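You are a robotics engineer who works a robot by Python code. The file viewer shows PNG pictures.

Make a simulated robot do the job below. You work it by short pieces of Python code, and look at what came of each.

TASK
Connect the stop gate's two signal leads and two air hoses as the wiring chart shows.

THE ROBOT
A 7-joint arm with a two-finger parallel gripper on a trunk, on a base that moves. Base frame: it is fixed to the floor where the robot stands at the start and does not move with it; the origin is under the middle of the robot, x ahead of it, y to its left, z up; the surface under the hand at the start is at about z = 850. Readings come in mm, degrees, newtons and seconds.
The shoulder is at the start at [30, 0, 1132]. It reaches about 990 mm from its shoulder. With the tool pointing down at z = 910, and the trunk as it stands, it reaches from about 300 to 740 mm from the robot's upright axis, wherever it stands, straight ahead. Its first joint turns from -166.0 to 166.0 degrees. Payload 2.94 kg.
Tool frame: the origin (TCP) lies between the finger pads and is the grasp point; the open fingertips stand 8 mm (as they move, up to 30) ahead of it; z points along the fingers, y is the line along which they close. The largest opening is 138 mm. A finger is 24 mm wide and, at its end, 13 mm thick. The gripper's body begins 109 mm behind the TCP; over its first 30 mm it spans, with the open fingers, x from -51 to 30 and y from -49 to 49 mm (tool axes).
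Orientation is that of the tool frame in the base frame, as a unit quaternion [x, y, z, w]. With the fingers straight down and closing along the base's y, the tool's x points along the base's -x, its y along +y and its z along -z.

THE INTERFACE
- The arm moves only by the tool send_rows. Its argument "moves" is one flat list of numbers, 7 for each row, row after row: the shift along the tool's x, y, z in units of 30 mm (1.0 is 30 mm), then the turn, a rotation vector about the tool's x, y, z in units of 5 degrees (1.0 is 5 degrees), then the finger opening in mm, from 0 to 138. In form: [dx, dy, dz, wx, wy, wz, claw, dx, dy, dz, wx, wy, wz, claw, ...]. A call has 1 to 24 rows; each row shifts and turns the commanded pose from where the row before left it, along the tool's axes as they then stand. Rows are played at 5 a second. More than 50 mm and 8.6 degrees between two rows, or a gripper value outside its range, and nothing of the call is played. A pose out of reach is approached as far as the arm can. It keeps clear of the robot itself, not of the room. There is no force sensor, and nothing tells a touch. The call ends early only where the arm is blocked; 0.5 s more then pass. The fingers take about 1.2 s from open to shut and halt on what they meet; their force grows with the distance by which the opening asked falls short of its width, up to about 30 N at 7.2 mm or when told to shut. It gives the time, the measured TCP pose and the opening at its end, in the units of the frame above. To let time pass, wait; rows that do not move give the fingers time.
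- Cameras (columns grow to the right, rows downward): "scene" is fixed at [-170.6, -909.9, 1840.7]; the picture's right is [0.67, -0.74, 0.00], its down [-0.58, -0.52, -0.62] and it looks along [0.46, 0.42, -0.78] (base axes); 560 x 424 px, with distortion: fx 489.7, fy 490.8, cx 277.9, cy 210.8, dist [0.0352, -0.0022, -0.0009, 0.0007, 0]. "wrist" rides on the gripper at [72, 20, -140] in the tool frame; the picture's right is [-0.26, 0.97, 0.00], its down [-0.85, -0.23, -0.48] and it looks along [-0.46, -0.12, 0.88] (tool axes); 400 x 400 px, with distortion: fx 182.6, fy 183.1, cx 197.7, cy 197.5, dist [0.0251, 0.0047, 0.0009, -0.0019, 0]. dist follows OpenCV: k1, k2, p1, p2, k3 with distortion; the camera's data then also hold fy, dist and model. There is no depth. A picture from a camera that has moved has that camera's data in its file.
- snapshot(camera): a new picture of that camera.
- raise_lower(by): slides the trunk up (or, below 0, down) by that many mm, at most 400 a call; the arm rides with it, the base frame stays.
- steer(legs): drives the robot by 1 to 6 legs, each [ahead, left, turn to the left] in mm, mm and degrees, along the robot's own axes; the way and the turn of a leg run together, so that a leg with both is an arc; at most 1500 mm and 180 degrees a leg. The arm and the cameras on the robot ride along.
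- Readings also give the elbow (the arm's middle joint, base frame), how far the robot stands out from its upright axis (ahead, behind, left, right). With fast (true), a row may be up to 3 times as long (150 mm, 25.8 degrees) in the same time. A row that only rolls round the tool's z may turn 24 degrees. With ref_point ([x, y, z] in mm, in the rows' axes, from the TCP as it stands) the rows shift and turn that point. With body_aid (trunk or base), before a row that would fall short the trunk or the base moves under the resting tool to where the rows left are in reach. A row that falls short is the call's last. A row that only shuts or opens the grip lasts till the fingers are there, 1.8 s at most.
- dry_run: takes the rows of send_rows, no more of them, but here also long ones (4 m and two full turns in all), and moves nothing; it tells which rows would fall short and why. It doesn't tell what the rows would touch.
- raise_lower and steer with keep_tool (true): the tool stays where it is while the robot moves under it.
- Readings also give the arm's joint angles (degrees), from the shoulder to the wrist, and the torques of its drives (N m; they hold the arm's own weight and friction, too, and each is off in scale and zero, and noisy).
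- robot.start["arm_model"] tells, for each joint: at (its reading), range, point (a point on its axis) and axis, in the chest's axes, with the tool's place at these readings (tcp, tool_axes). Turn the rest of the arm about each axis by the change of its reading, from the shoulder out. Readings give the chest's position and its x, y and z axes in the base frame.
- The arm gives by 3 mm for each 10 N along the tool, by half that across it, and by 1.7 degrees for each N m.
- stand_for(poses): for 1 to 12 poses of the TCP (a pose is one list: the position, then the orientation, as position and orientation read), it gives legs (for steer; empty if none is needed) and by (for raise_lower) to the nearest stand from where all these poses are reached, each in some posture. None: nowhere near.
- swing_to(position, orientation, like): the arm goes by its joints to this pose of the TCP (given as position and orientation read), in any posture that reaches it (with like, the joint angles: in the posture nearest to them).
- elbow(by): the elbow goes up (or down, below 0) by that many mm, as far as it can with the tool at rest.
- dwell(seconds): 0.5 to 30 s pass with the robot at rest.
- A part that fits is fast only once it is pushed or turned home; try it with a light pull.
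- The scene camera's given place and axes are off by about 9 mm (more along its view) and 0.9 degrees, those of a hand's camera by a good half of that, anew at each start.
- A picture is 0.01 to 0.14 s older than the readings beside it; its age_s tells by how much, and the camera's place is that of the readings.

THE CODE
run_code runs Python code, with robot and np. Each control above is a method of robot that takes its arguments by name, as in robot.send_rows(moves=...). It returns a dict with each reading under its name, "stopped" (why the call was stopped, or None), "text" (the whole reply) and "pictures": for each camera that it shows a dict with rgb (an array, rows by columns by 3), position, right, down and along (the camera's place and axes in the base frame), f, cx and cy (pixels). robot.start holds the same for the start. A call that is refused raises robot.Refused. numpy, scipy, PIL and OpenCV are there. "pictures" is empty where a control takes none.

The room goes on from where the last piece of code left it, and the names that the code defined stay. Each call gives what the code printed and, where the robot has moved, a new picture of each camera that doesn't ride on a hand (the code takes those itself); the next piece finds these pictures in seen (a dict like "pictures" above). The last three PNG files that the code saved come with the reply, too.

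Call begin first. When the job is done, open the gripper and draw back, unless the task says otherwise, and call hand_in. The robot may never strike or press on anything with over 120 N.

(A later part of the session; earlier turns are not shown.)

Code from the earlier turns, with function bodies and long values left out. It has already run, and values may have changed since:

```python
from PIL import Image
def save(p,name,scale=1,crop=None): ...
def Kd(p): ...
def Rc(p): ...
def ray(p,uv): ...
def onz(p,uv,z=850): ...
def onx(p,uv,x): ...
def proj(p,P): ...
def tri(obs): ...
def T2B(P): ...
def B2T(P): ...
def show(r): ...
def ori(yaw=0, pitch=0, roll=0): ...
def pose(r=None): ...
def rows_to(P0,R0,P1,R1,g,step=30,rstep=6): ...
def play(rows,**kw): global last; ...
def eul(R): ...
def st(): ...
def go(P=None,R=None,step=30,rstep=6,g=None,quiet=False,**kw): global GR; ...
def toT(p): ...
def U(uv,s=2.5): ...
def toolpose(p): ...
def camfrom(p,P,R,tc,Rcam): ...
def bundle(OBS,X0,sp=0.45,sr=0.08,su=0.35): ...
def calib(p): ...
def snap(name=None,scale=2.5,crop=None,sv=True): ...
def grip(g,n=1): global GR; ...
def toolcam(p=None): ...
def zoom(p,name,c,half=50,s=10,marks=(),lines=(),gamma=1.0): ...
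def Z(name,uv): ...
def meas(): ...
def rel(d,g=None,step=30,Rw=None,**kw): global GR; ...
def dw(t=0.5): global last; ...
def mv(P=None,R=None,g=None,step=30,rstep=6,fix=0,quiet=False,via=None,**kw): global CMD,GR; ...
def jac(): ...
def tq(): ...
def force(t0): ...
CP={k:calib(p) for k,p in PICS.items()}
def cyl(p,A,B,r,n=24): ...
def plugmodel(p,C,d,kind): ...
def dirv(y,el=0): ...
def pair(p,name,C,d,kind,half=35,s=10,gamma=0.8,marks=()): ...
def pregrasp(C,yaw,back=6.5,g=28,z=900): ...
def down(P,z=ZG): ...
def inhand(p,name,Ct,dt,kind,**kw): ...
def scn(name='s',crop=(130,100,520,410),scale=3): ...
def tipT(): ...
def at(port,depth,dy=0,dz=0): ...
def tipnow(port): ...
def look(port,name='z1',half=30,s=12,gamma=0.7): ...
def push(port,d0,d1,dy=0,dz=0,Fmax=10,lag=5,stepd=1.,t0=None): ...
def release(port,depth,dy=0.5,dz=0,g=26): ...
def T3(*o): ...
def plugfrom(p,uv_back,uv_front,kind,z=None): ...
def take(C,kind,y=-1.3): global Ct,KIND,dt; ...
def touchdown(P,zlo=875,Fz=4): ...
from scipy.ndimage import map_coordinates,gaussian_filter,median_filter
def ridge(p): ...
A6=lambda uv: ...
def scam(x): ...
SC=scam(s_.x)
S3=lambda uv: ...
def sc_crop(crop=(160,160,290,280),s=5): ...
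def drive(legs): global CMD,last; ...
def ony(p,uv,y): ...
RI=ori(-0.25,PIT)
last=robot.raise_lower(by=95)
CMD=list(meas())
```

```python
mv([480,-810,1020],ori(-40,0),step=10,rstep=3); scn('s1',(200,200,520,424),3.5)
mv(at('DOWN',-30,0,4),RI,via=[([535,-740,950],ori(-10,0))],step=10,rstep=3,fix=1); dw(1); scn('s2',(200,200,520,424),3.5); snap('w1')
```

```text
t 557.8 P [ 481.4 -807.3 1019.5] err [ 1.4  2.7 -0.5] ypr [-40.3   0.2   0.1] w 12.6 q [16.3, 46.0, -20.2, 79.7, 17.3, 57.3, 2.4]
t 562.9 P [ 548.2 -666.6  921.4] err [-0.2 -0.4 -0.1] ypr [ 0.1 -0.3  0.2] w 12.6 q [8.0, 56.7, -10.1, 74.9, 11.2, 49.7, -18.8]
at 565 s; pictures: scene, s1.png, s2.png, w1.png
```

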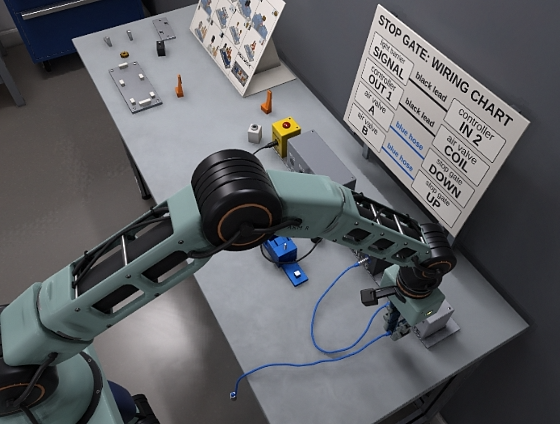

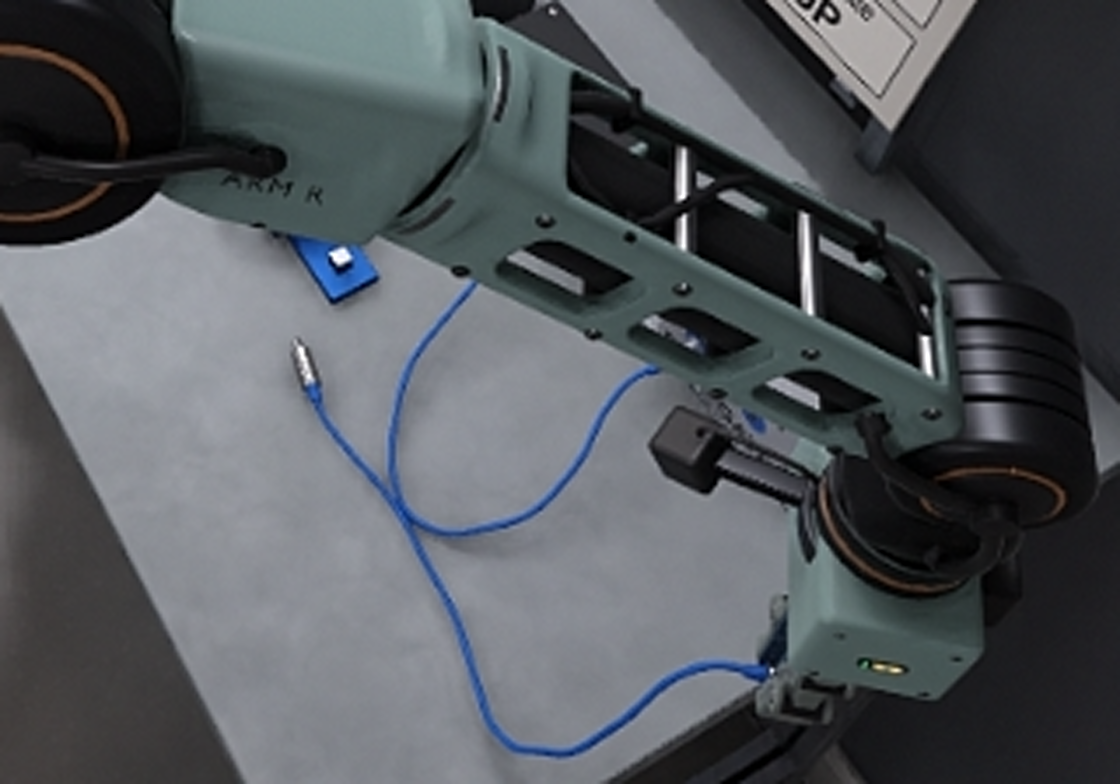

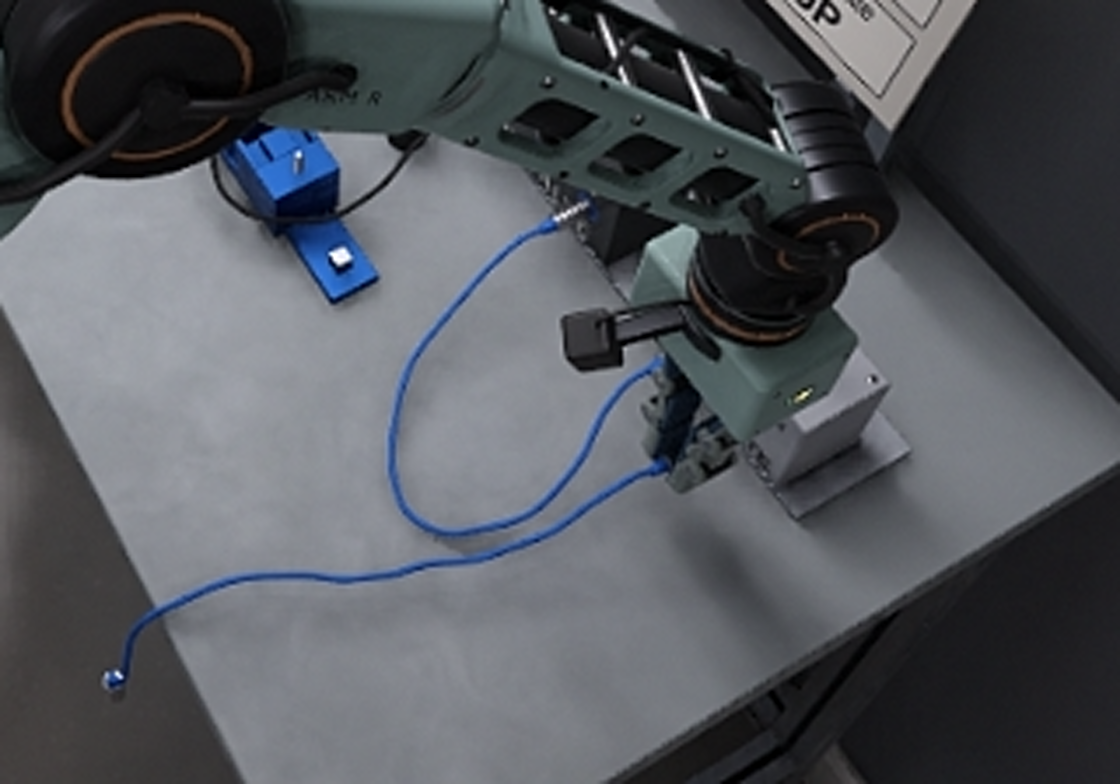

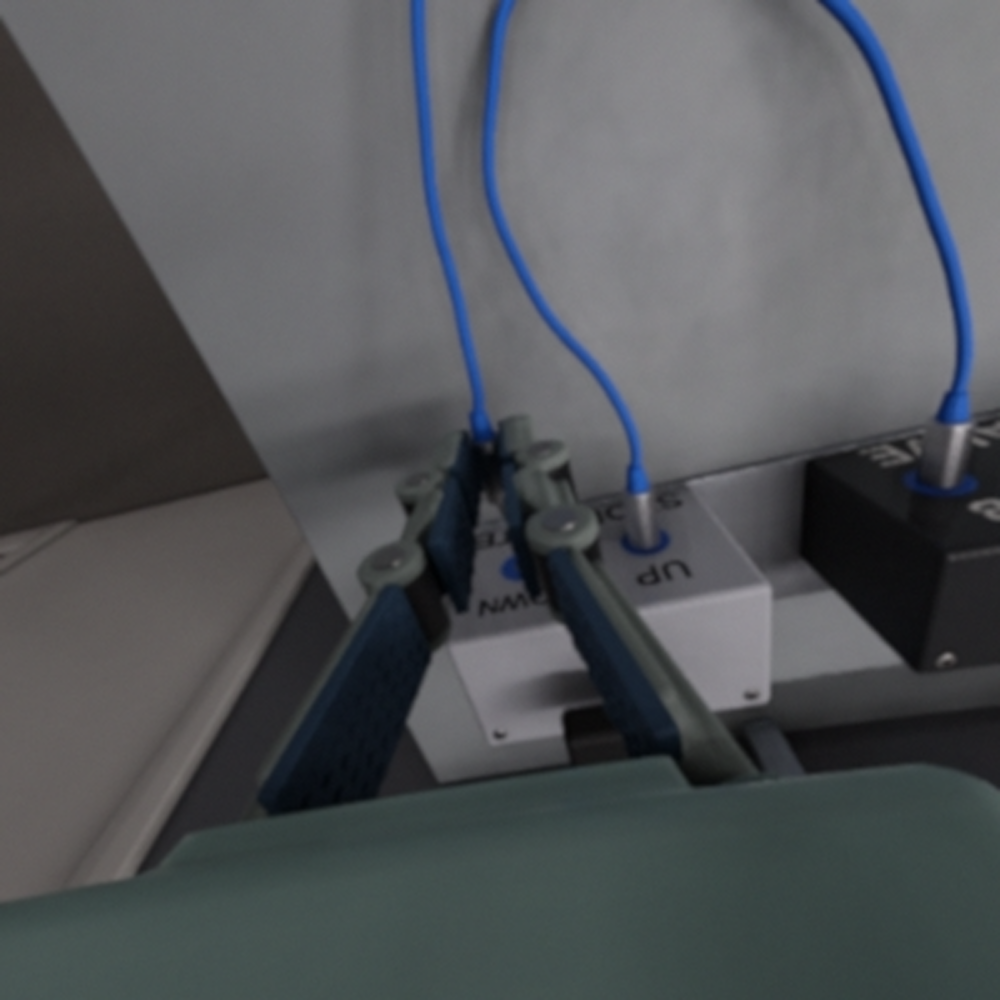

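```python
mv(at('DOWN',-5,0,-0.3),RI,step=6,fix=2); look('DOWN','z1')
t0=push('DOWN',-2,20,dy=0.2,dz=-0.4,Fmax=16,lag=9); look('DOWN','z2')
```

```text
t 570.2 P [ 573.8 -665.9  917.3] err [0.3 0.3 0.1] ypr [-0.4  0.2 -0. ] w 12.6 q [8.0, 60.6, -10.2, 67.4, 11.2, 52.8, -17.1]
z1 origin 169 163 s 12
tip-port [-4.6  0.2 -0.1]
-2.0 tip [-2.9  0.3  0.2] F [-0.5  0.1  0.7] ypr [-0.3  0.1 -0.1] w 12.6
-1.0 tip [-0.6 -0.   0.7] F [0.2 0.3 0.1] ypr [-0.3  0.2  0. ] w 12.6
0.0 tip [-1.6  0.3  0.1] F [-0.2 -0.1  0.1] ypr [-0.3  0.2  0. ] w 12.6
1.0 tip [ 0.5  0.3 -0.6] F [-2.   1.1 -0.3] ypr [-0.3 -0.   0.1] w 12.6
2.0 tip [ 0.4  0.1 -0.8] F [-2.3  0.4 -2.1] ypr [-0.3 -0.1  0.1] w 12.6
3.0 tip [ 1.2  0.1 -1.2] F [-2.8  0.1 -2.4] ypr [-0.3 -0.1  0.1] w 12.6
4.0 tip [ 1.3 -0.7 -1. ] F [-3.7  0.5 -1.9] ypr [-0.3 -0.2  0.1] w 12.6
5.0 tip [ 1.9 -0.1 -1.1] F [-4.9 -0.2 -0.1] ypr [-0.5 -0.2 -0.2] w 12.6
6.0 tip [ 3.1 -0.2 -0.4] F [-5.9  0.9  0.8] ypr [-0.5 -0.1 -0. ] w 12.6
7.0 tip [ 3.  -0.5 -1.2] F [-6.3  1.6 -1.4] ypr [-0.5 -0.2  0.1] w 12.6
8.0 tip [ 3.3  0.4 -0.2] F [-8.   0.8  1.1] ypr [-0.5 -0.3 -0.1] w 12.6
9.0 tip [ 4.2  0.2 -0.9] F [-9.   1.  -0.5] ypr [-0.5 -0.5 -0.1] w 12.6
10.0 tip [ 4.   0.6 -1.4] F [-9.5  1.3 -0.1] ypr [-0.5 -0.5 -0.1] w 12.6
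11.0 tip [ 3.5  0.7 -1. ] F [-10.8   0.9   1.2] ypr [-0.5 -0.5 -0.1] w 12.6
12.0 tip [ 3.5 -0.2 -1.4] F [-12.7   1.2   1.6] ypr [-0.5 -0.6  0. ] w 12.6
13.0 tip [ 7.2  0.1 -0.8] F [-9.6  0.4 -1.2] ypr [-0.5 -0.7 -0.2] w 12.6
14.0 tip [ 9.2 -0.4 -1. ] F [-9.8  0.4 -1.5] ypr [-0.5 -0.7 -0.2] w 12.6
15.0 tip [ 9.3 -0.5 -1. ] F [-11.9   1.   -0.3] ypr [-0.5 -0.8 -0.2] w 12.6
16.0 tip [ 8.6 -0.3 -0.6] F [-14.1   1.5  -0. ] ypr [-0.5 -0.8 -0. ] w 12.6
17.0 tip [ 8.7 -0.4 -0.3] F [-16.5   1.3  -0.2] ypr [-0.5 -0.8 -0. ] w 12.6
z2 origin 169 163 s 12
tip-port [ 8.7 -0.4 -0.3]
at 581 s; pictures: scene, z1.png, z2.png
```

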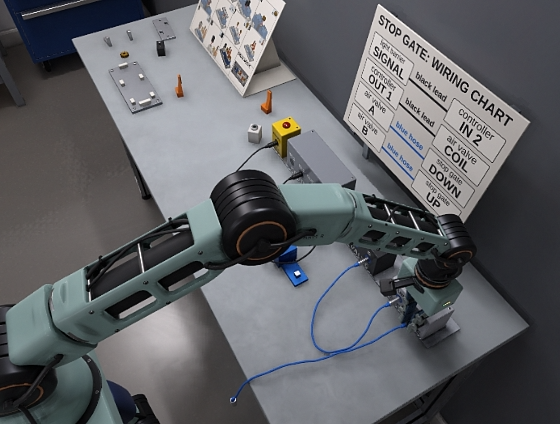

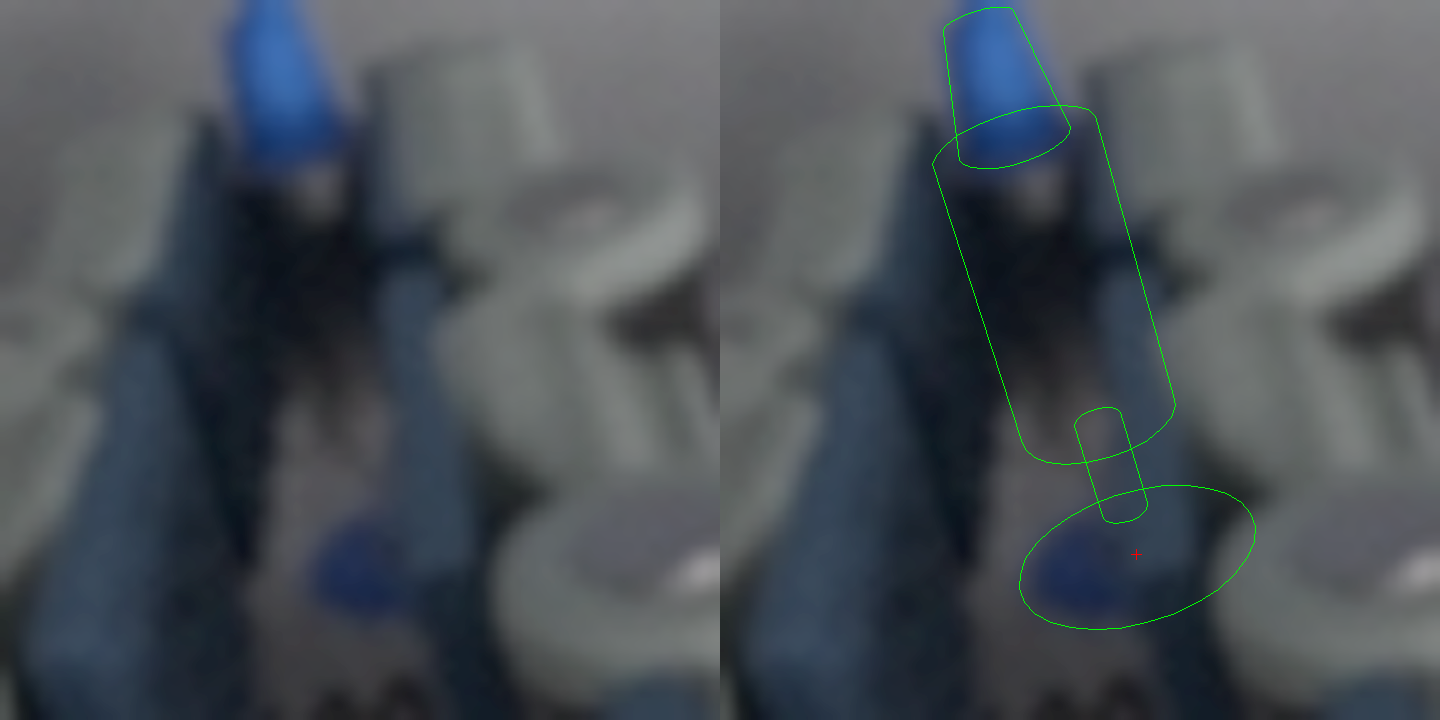

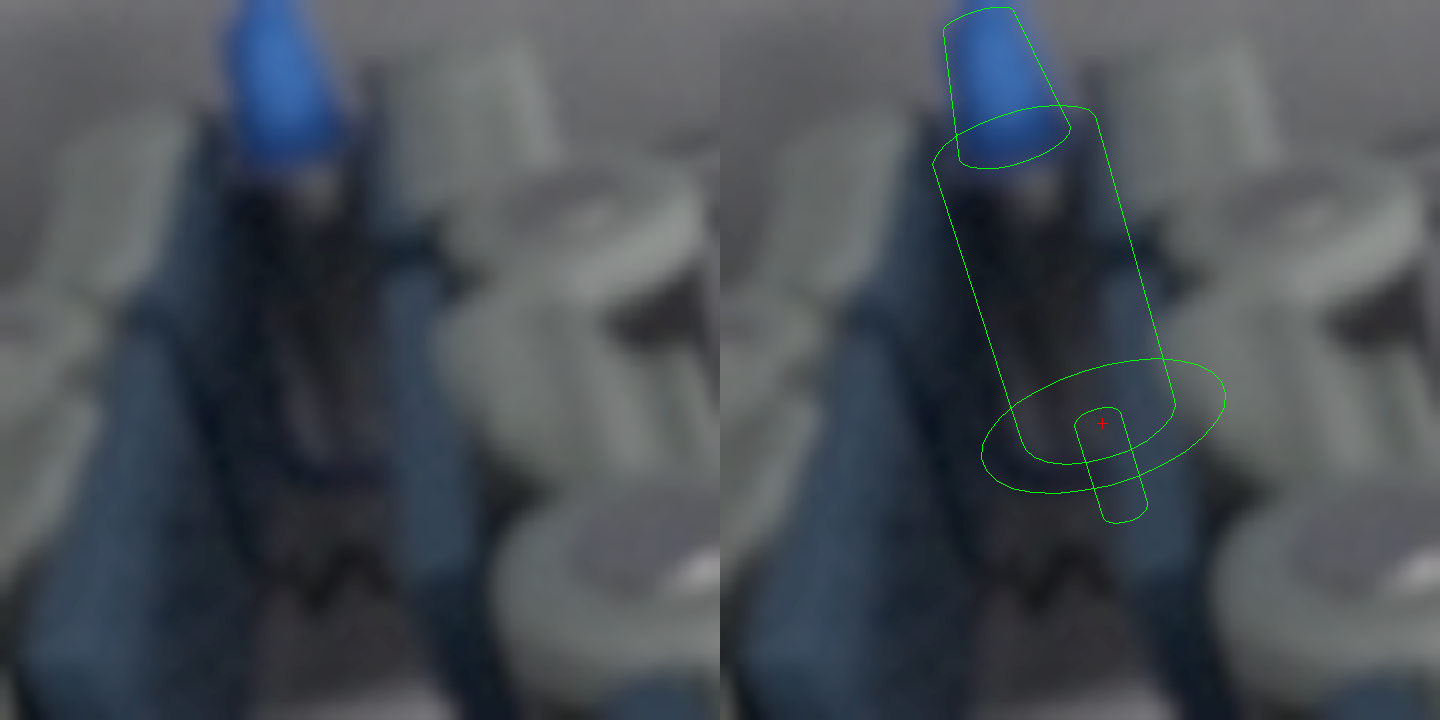

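```python
push('DOWN',11,4,dy=0,dz=-0.6,t0=t0,Fmax=100,lag=6,stepd=-2)
e=tipnow('DOWN'); assert e[0]>7.5
release('DOWN',9,0,-0.6,g=24)
mv([330,-560,1030],ori(60,0),g=100,via=[([480,-640,1030],ori(10,0))],quiet=True)
drive([[-15,-125,0]])
mv([285,-520,935],ori(150,0),g=138,via=[([300,-560,1000],ori(140,0))]); snap('g1')
mv([275,-670,935],ori(150,0)); snap('g2'); scn('s1',(180,260,460,424),4)
```

```text
11.0 tip [ 8.8  0.  -0.4] F [-3.7 -0.4 -1.7] ypr [-0.5 -0.1 -0. ] w 12.6
9.0 tip [ 8.8 -0.  -0.7] F [-0.7  0.1 -3. ] ypr [-0.3  0.  -0.1] w 12.6
7.0 tip [ 8.7  0.1 -0.3] F [ 1.9  0.2 -3.3] ypr [-0.3  0.2  0. ] w 12.6
5.0 tip [ 8.6 -0.5 -0.1] F [ 6.7  0.2 -4.5] ypr [-0.3  0.6 -0. ] w 12.6
stop None t 591.3 base [ -86.8 -664.7    0. ] 3.0 tcp [ 319.7 -677.5 1030.4] [60.3  0.4  0.1]
t 595.5 P [ 286.1 -522.8  934.4] err [ 1.1 -2.8 -0.6] ypr [149.8  -0.1   0. ] w 137.8 q [-3.4, 31.3, 19.0, 129.0, -25.7, 23.1, -103.6]
t 597.2 P [ 273.6 -670.3  936.3] err [-1.4 -0.3  1.3] ypr [149.8  -0.1  -0.1] w 137.8 q [22.1, 28.0, 20.1, 136.6, -29.3, 19.0, -123.5]
at 597 s; pictures: scene, g1.png, g2.png, s1.png
```

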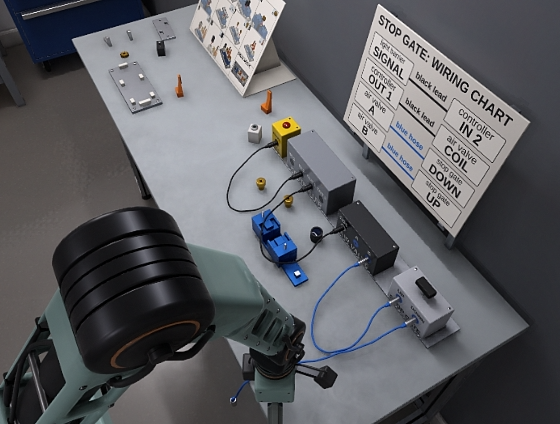

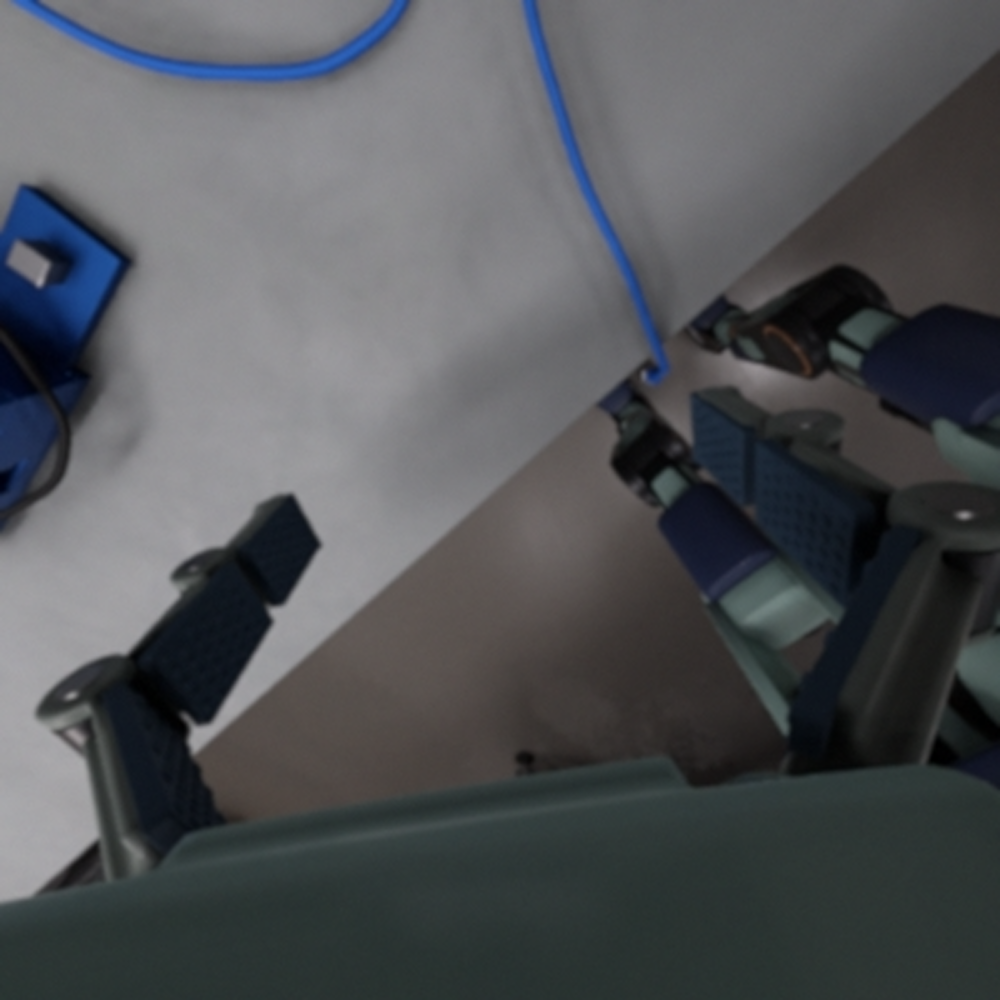

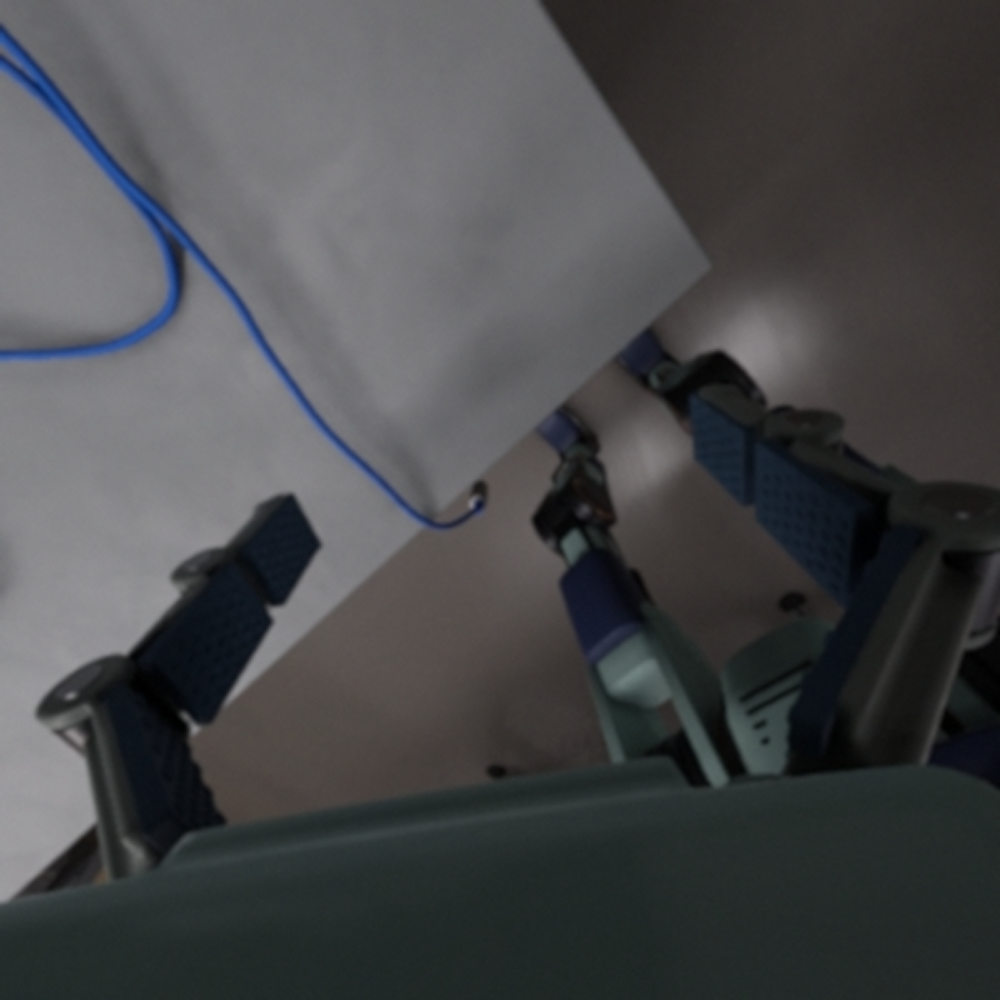

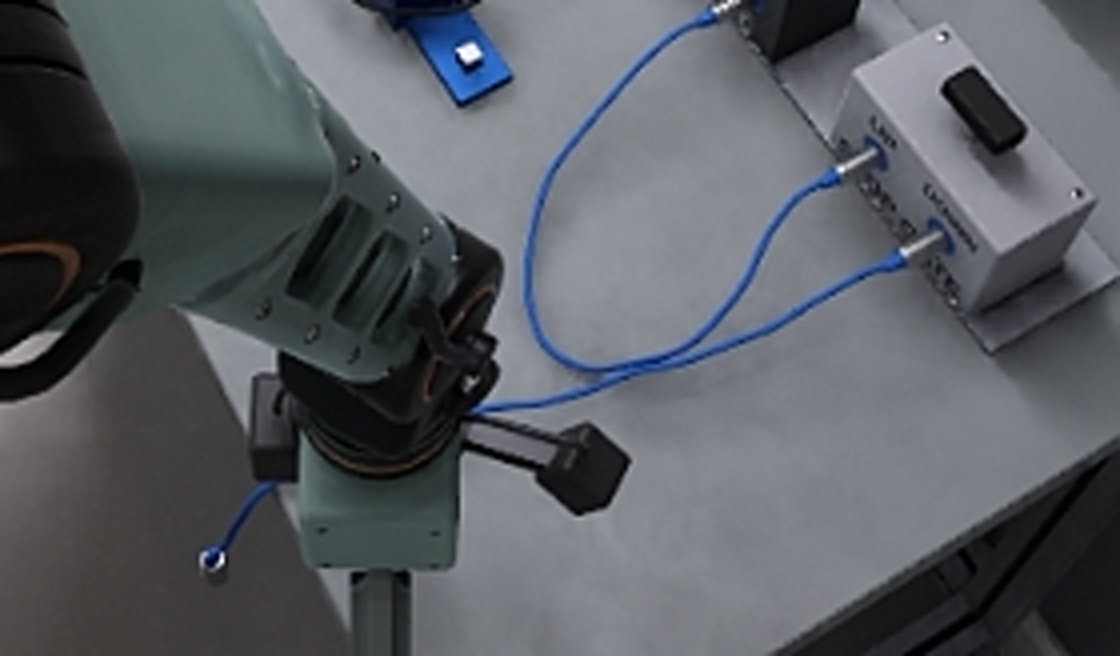

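```python
def blue(p):
    g=p['rgb'].astype(float); return gaussian_filter(np.clip((g[...,2]-g[...,0])/(g.sum(2)+60),0,1),0.6)
BG={k:blue(CP[k]) for k in('g1','g2')}
for X in list(range(215,330,10)):
    Yg,Zg=np.meshgrid(np.arange(-650,-550,0.5),np.arange(790,895,0.5)); Pq=np.c_[np.full(Yg.size,X),Yg.ravel(),Zg.ravel()].astype(float)
    sc=[map_coordinates(BG[k],proj(CP[k],Pq).T[::-1],order=1) for k in BG]; i=np.argmax(np.prod(sc,0)); print(Pq[i],np.round([s_[i] for s_ in sc],2).tolist())
print('boot',tri([(CP['g1'],U((655,378))),(CP['g2'],U((478,505))),(SC,(180+211/4,260+553/4))]))
```

```text
[ 215.  -593.5  790. ] [0.32, 0.19]
[ 225.  -590.5  813.5] [0.34, 0.06]
[ 235. -589.  832.] [0.35, 0.09]
[ 245.  -594.5  849. ] [0.29, 0.13]
[ 255.  -596.5  856.5] [0.3, 0.18]
[ 265.  -598.   861.5] [0.31, 0.19]
[ 275.  -600.5  863.5] [0.3, 0.19]
[ 285.  -603.   865.5] [0.32, 0.19]
[ 295. -605.  867.] [0.32, 0.2]
[ 305.  -606.5  868. ] [0.31, 0.21]
[ 315. -608.  869.] [0.32, 0.21]
[ 325.  -610.   870.5] [0.31, 0.22]
boot (array([ 211.3, -590.7,  781.4]), [np.float64(0.8974348141293207), np.float64(1.3188538703640789), np.float64(0.775247184131791)])
at 597 s; pictures: none, as the robot has not moved
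```

```python
mv([273,-600,925],ori(167,0),g=30,fix=1,quiet=True)
mv([273,-600,882.5],step=8,fix=1); snap('g3',sv=False); grip(0,2); print(last['gripper_width']); snap('g4',sv=False)
Image.fromarray(np.hstack([zoom(CP[k],None,(198,185),45,7) for k in('g3','g4')])).save('z1.png')
mv([315,-605,1025],via=[([275,-600,915],None)],step=8); dw(1); scn('s1',(180,200,460,424),4)
```

```text
t 601.2 P [ 273.1 -600.4  882.5] err [ 0.1 -0.4  0. ] ypr [166.8  -0.2  -0.1] w 30.4 q [2.6, 37.1, 12.1, 134.2, -38.9, 11.6, -118.7]
2.9
t 607.3 P [ 315.5 -606.3 1025.8] err [ 0.5 -1.3  0.8] ypr [166.8  -0.2  -0.1] w 2.9 q [25.6, 20.5, 36.2, 126.8, -19.7, 37.8, -139.6]
at 609 s; pictures: scene, z1.png, s1.png
```

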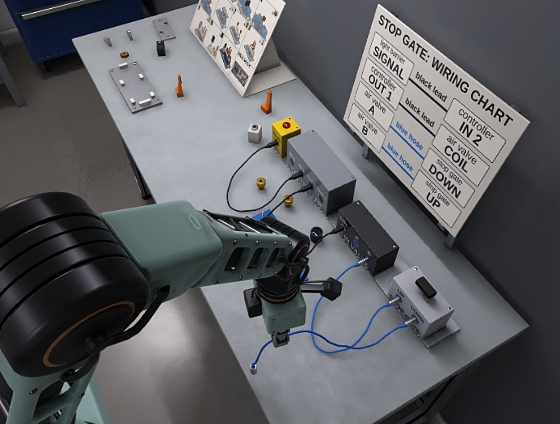

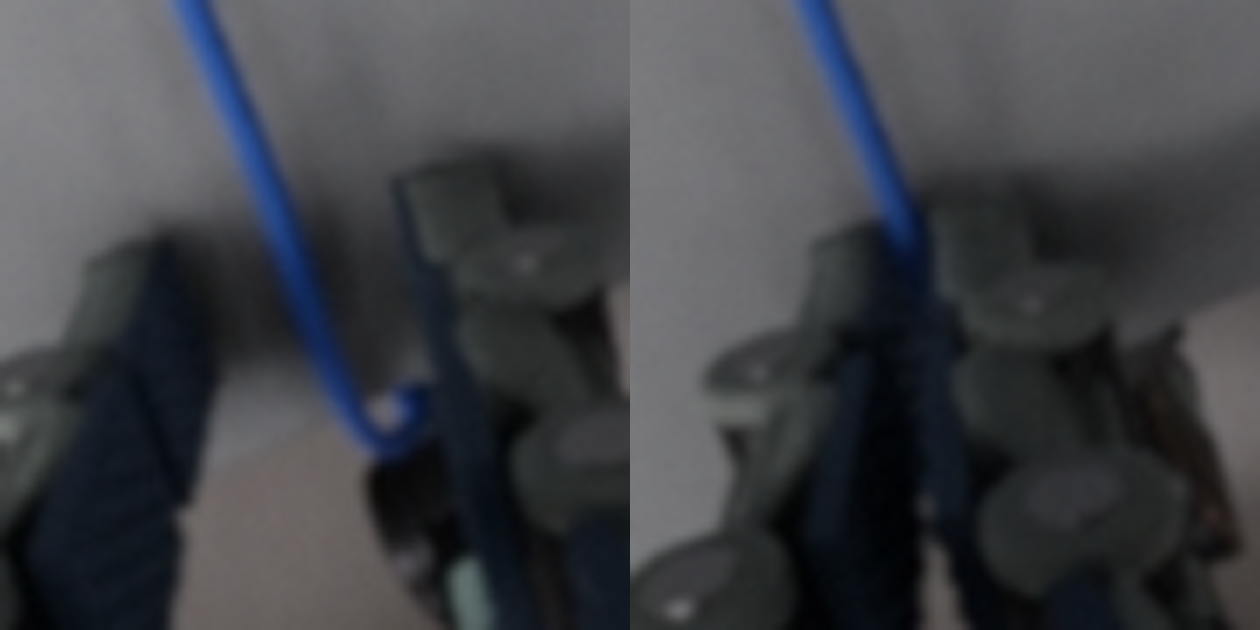

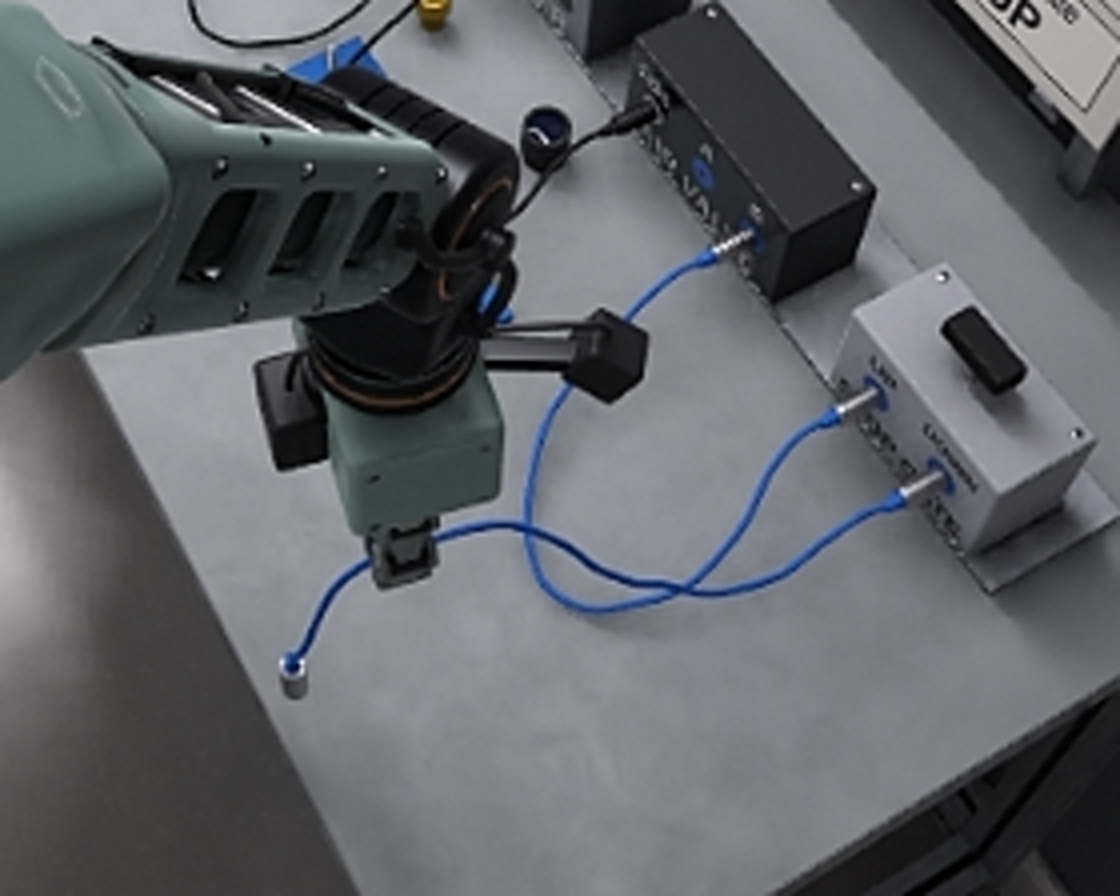

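```python
mv([362,-505,1010],ori(70,0),via=[([345,-540,1025],ori(100,0))],step=8,rstep=4); dw(2)
mv([342,-575,884],ori(70,0),via=[([357,-522,975],None),([348,-560,925],None)],step=6,fix=1); dw(1); scn('s1',(180,200,460,424),4); snap('g1')
```

```text
t 615.6 P [ 363.1 -505.5 1009.5] err [ 1.1 -0.5 -0.5] ypr [69.8 -0.1  0.1] w 2.9 q [-7.5, 28.2, 13.2, 112.7, -9.6, 40.3, -40.7]
t 624.3 P [ 341.4 -574.4  884.8] err [-0.6  0.6  0.8] ypr [70.  -0.1  0. ] w 2.9 q [-3.6, 40.8, 7.7, 120.7, -15.2, 19.4, -43.5]
at 625 s; pictures: scene, s1.png, g1.png
```

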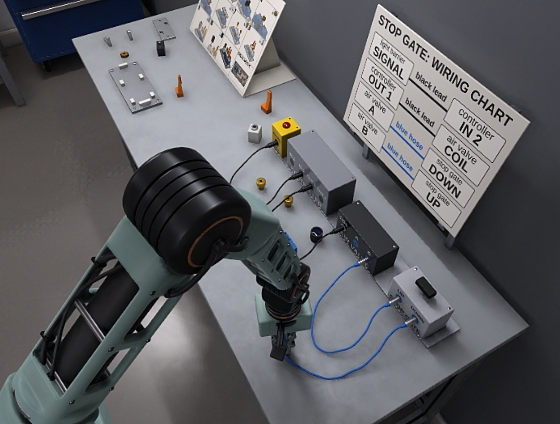

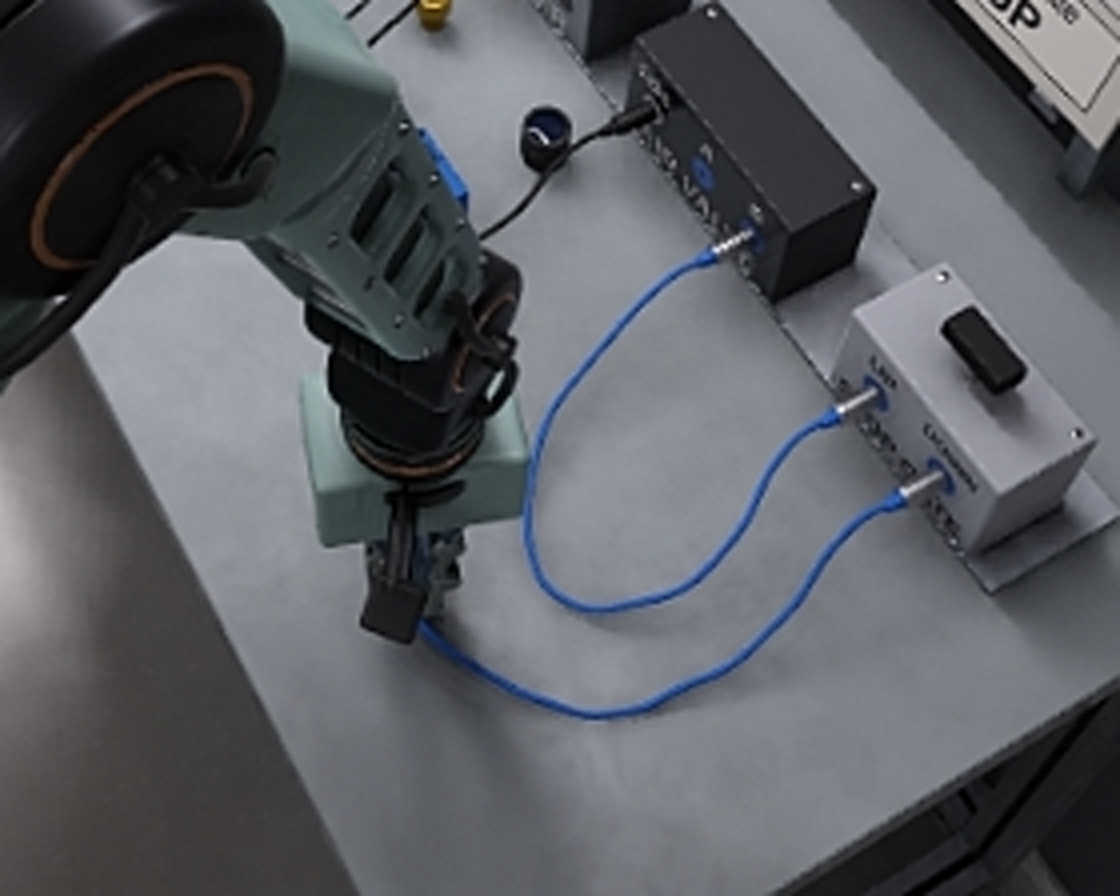

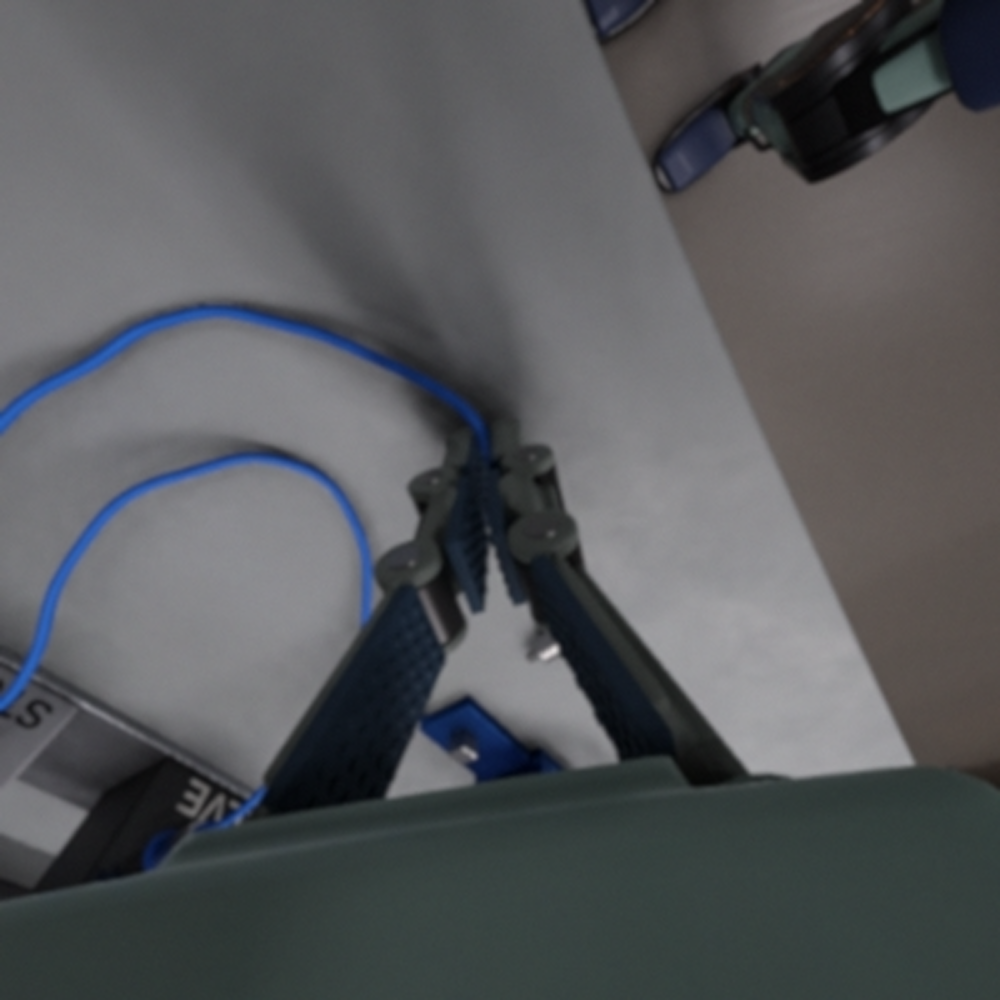

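```python
print(meas()); print(CMD)
p=snap('h0',True)
import inspect
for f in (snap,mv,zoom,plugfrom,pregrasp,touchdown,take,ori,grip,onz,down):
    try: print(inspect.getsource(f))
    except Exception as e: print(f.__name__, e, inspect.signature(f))
```

```text
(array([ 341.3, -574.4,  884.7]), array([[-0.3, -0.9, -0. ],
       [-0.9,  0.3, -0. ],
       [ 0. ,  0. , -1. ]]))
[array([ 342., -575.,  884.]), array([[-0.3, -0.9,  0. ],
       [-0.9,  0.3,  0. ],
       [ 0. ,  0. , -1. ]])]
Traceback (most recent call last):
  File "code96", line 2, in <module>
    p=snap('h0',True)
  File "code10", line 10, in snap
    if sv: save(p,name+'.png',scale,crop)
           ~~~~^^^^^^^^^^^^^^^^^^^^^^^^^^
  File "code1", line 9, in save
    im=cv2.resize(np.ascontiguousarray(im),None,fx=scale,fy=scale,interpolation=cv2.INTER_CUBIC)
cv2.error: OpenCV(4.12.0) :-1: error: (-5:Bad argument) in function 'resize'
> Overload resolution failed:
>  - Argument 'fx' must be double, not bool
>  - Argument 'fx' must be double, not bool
at 625 s; pictures: none, as the robot has not moved
```

```python
p=snap('h0')
```

```text
at 625 s; pictures: h0.png
```

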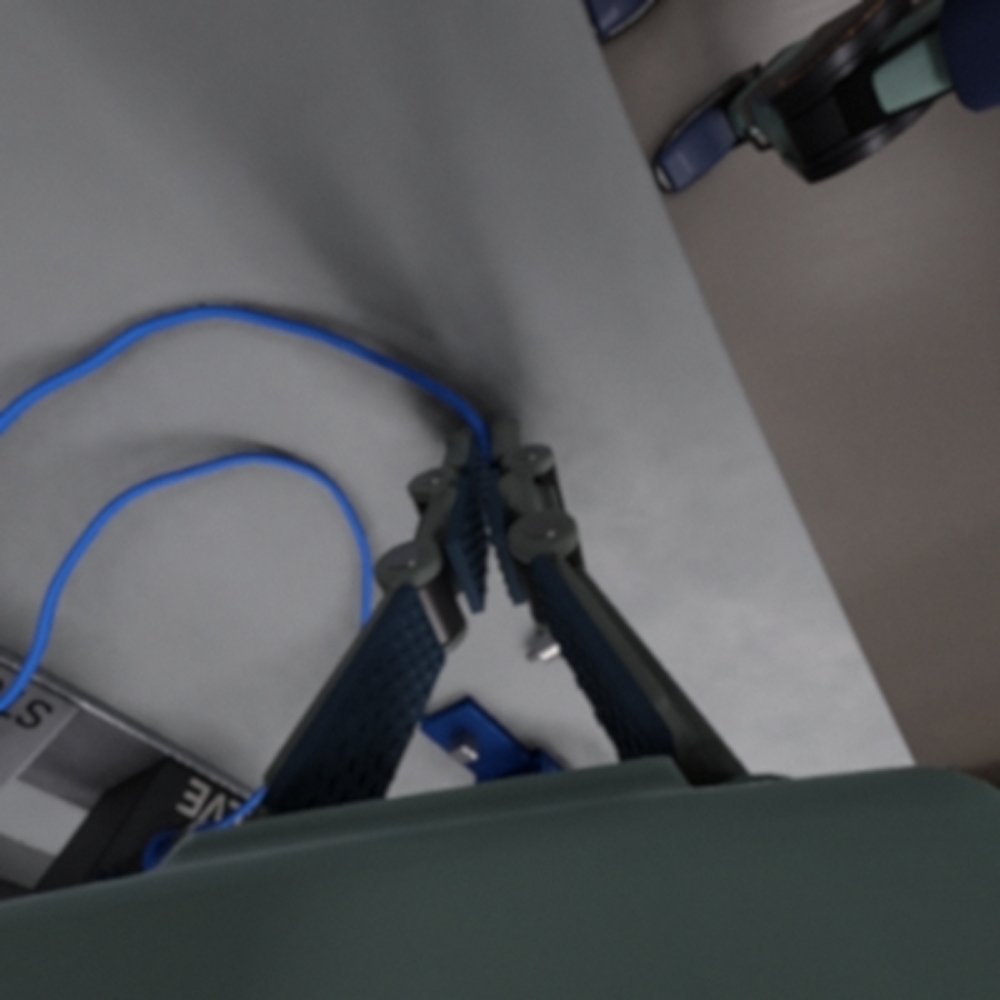

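```python
p=CP['h0']
zoom(p,'z1',U((530,630)),30,14,gamma=0.7)
for uv in [(545,652),(535,635),(490,450),(440,390),(350,345),(220,310),(100,360),(0,420),(370,600),(350,510),(260,457),(130,500),(50,610)]:
    print(uv,onz(p,U(uv),855))
print(proj(p,np.array([375,-480,857.]))*2.5)
scn('s')
```

```text
z1 origin 182 222 s 14
(545, 652) [ 384.5 -466.6  855. ]
(535, 635) [ 382.3 -479.6  855. ]
(490, 450) [ 342.6 -574.9  855. ]
(440, 390) [ 343.8 -605.1  855. ]
(350, 345) [ 359.8 -635.8  855. ]
(220, 310) [ 387.7 -668.7  855. ]
(100, 360) [ 435.4 -681.3  855. ]
(0, 420) [ 484.9 -688.5  855. ]
(370, 600) [ 434.5 -544.3  855. ]
(350, 510) [ 407.4 -586.4  855. ]
(260, 457) [ 419.2 -624.6  855. ]
(130, 500) [ 477.6 -641.6  855. ]
(50, 610) [ 559.4 -626.3  855. ]
[[546.6 630.7]]
at 625 s; pictures: z1.png, s.png
```

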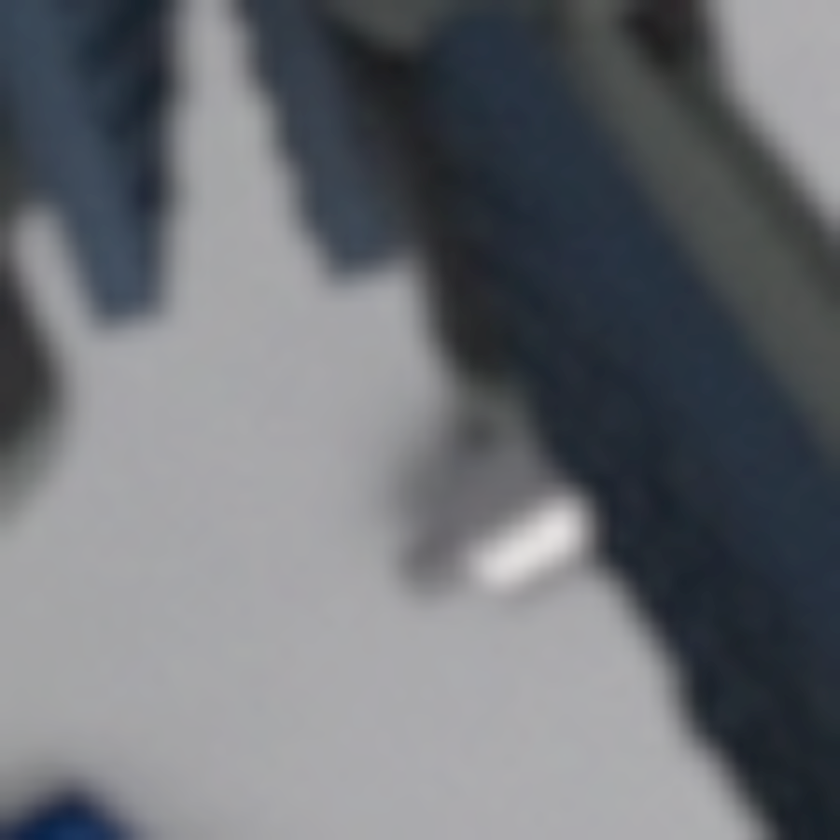

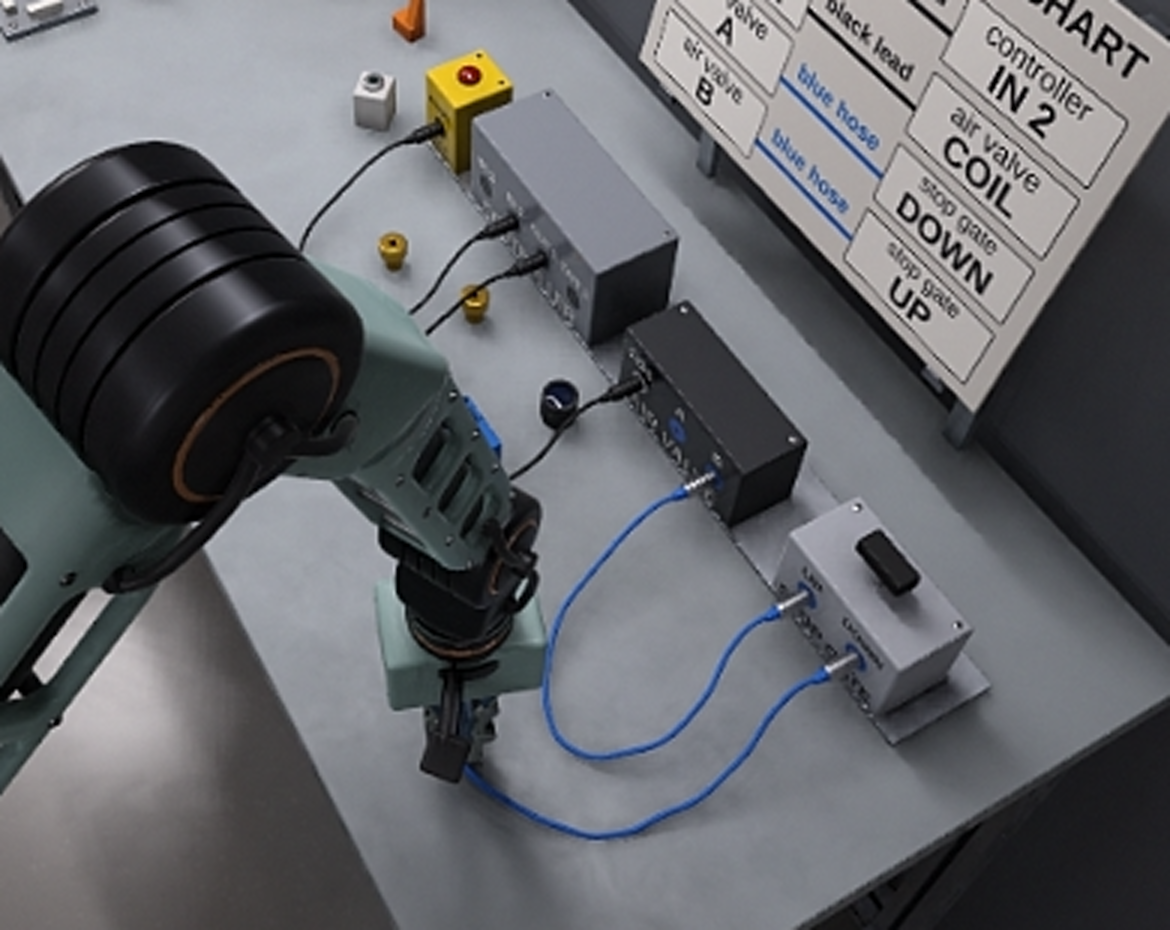

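```python
mv(np.array([342,-575,880.5]),ori(70,0),step=5)
grip(16); dw(0.5)
p=snap('h1')
grip(30); dw(1)
p=snap('h2')
print(meas())
```

```text
t 626.0 P [ 341.5 -573.5  881. ] err [-0.5  1.5  0.5] ypr [70.  -0.1  0. ] w 2.9 q [-3.8, 41.4, 7.5, 120.4, -15.3, 19.2, -43.4]
(array([ 341.5, -573.5,  881.2]), array([[-0.3, -0.9, -0. ],
       [-0.9,  0.3, -0. ],
       [ 0. ,  0. , -1. ]]))
at 629 s; pictures: scene, h1.png, h2.png
```

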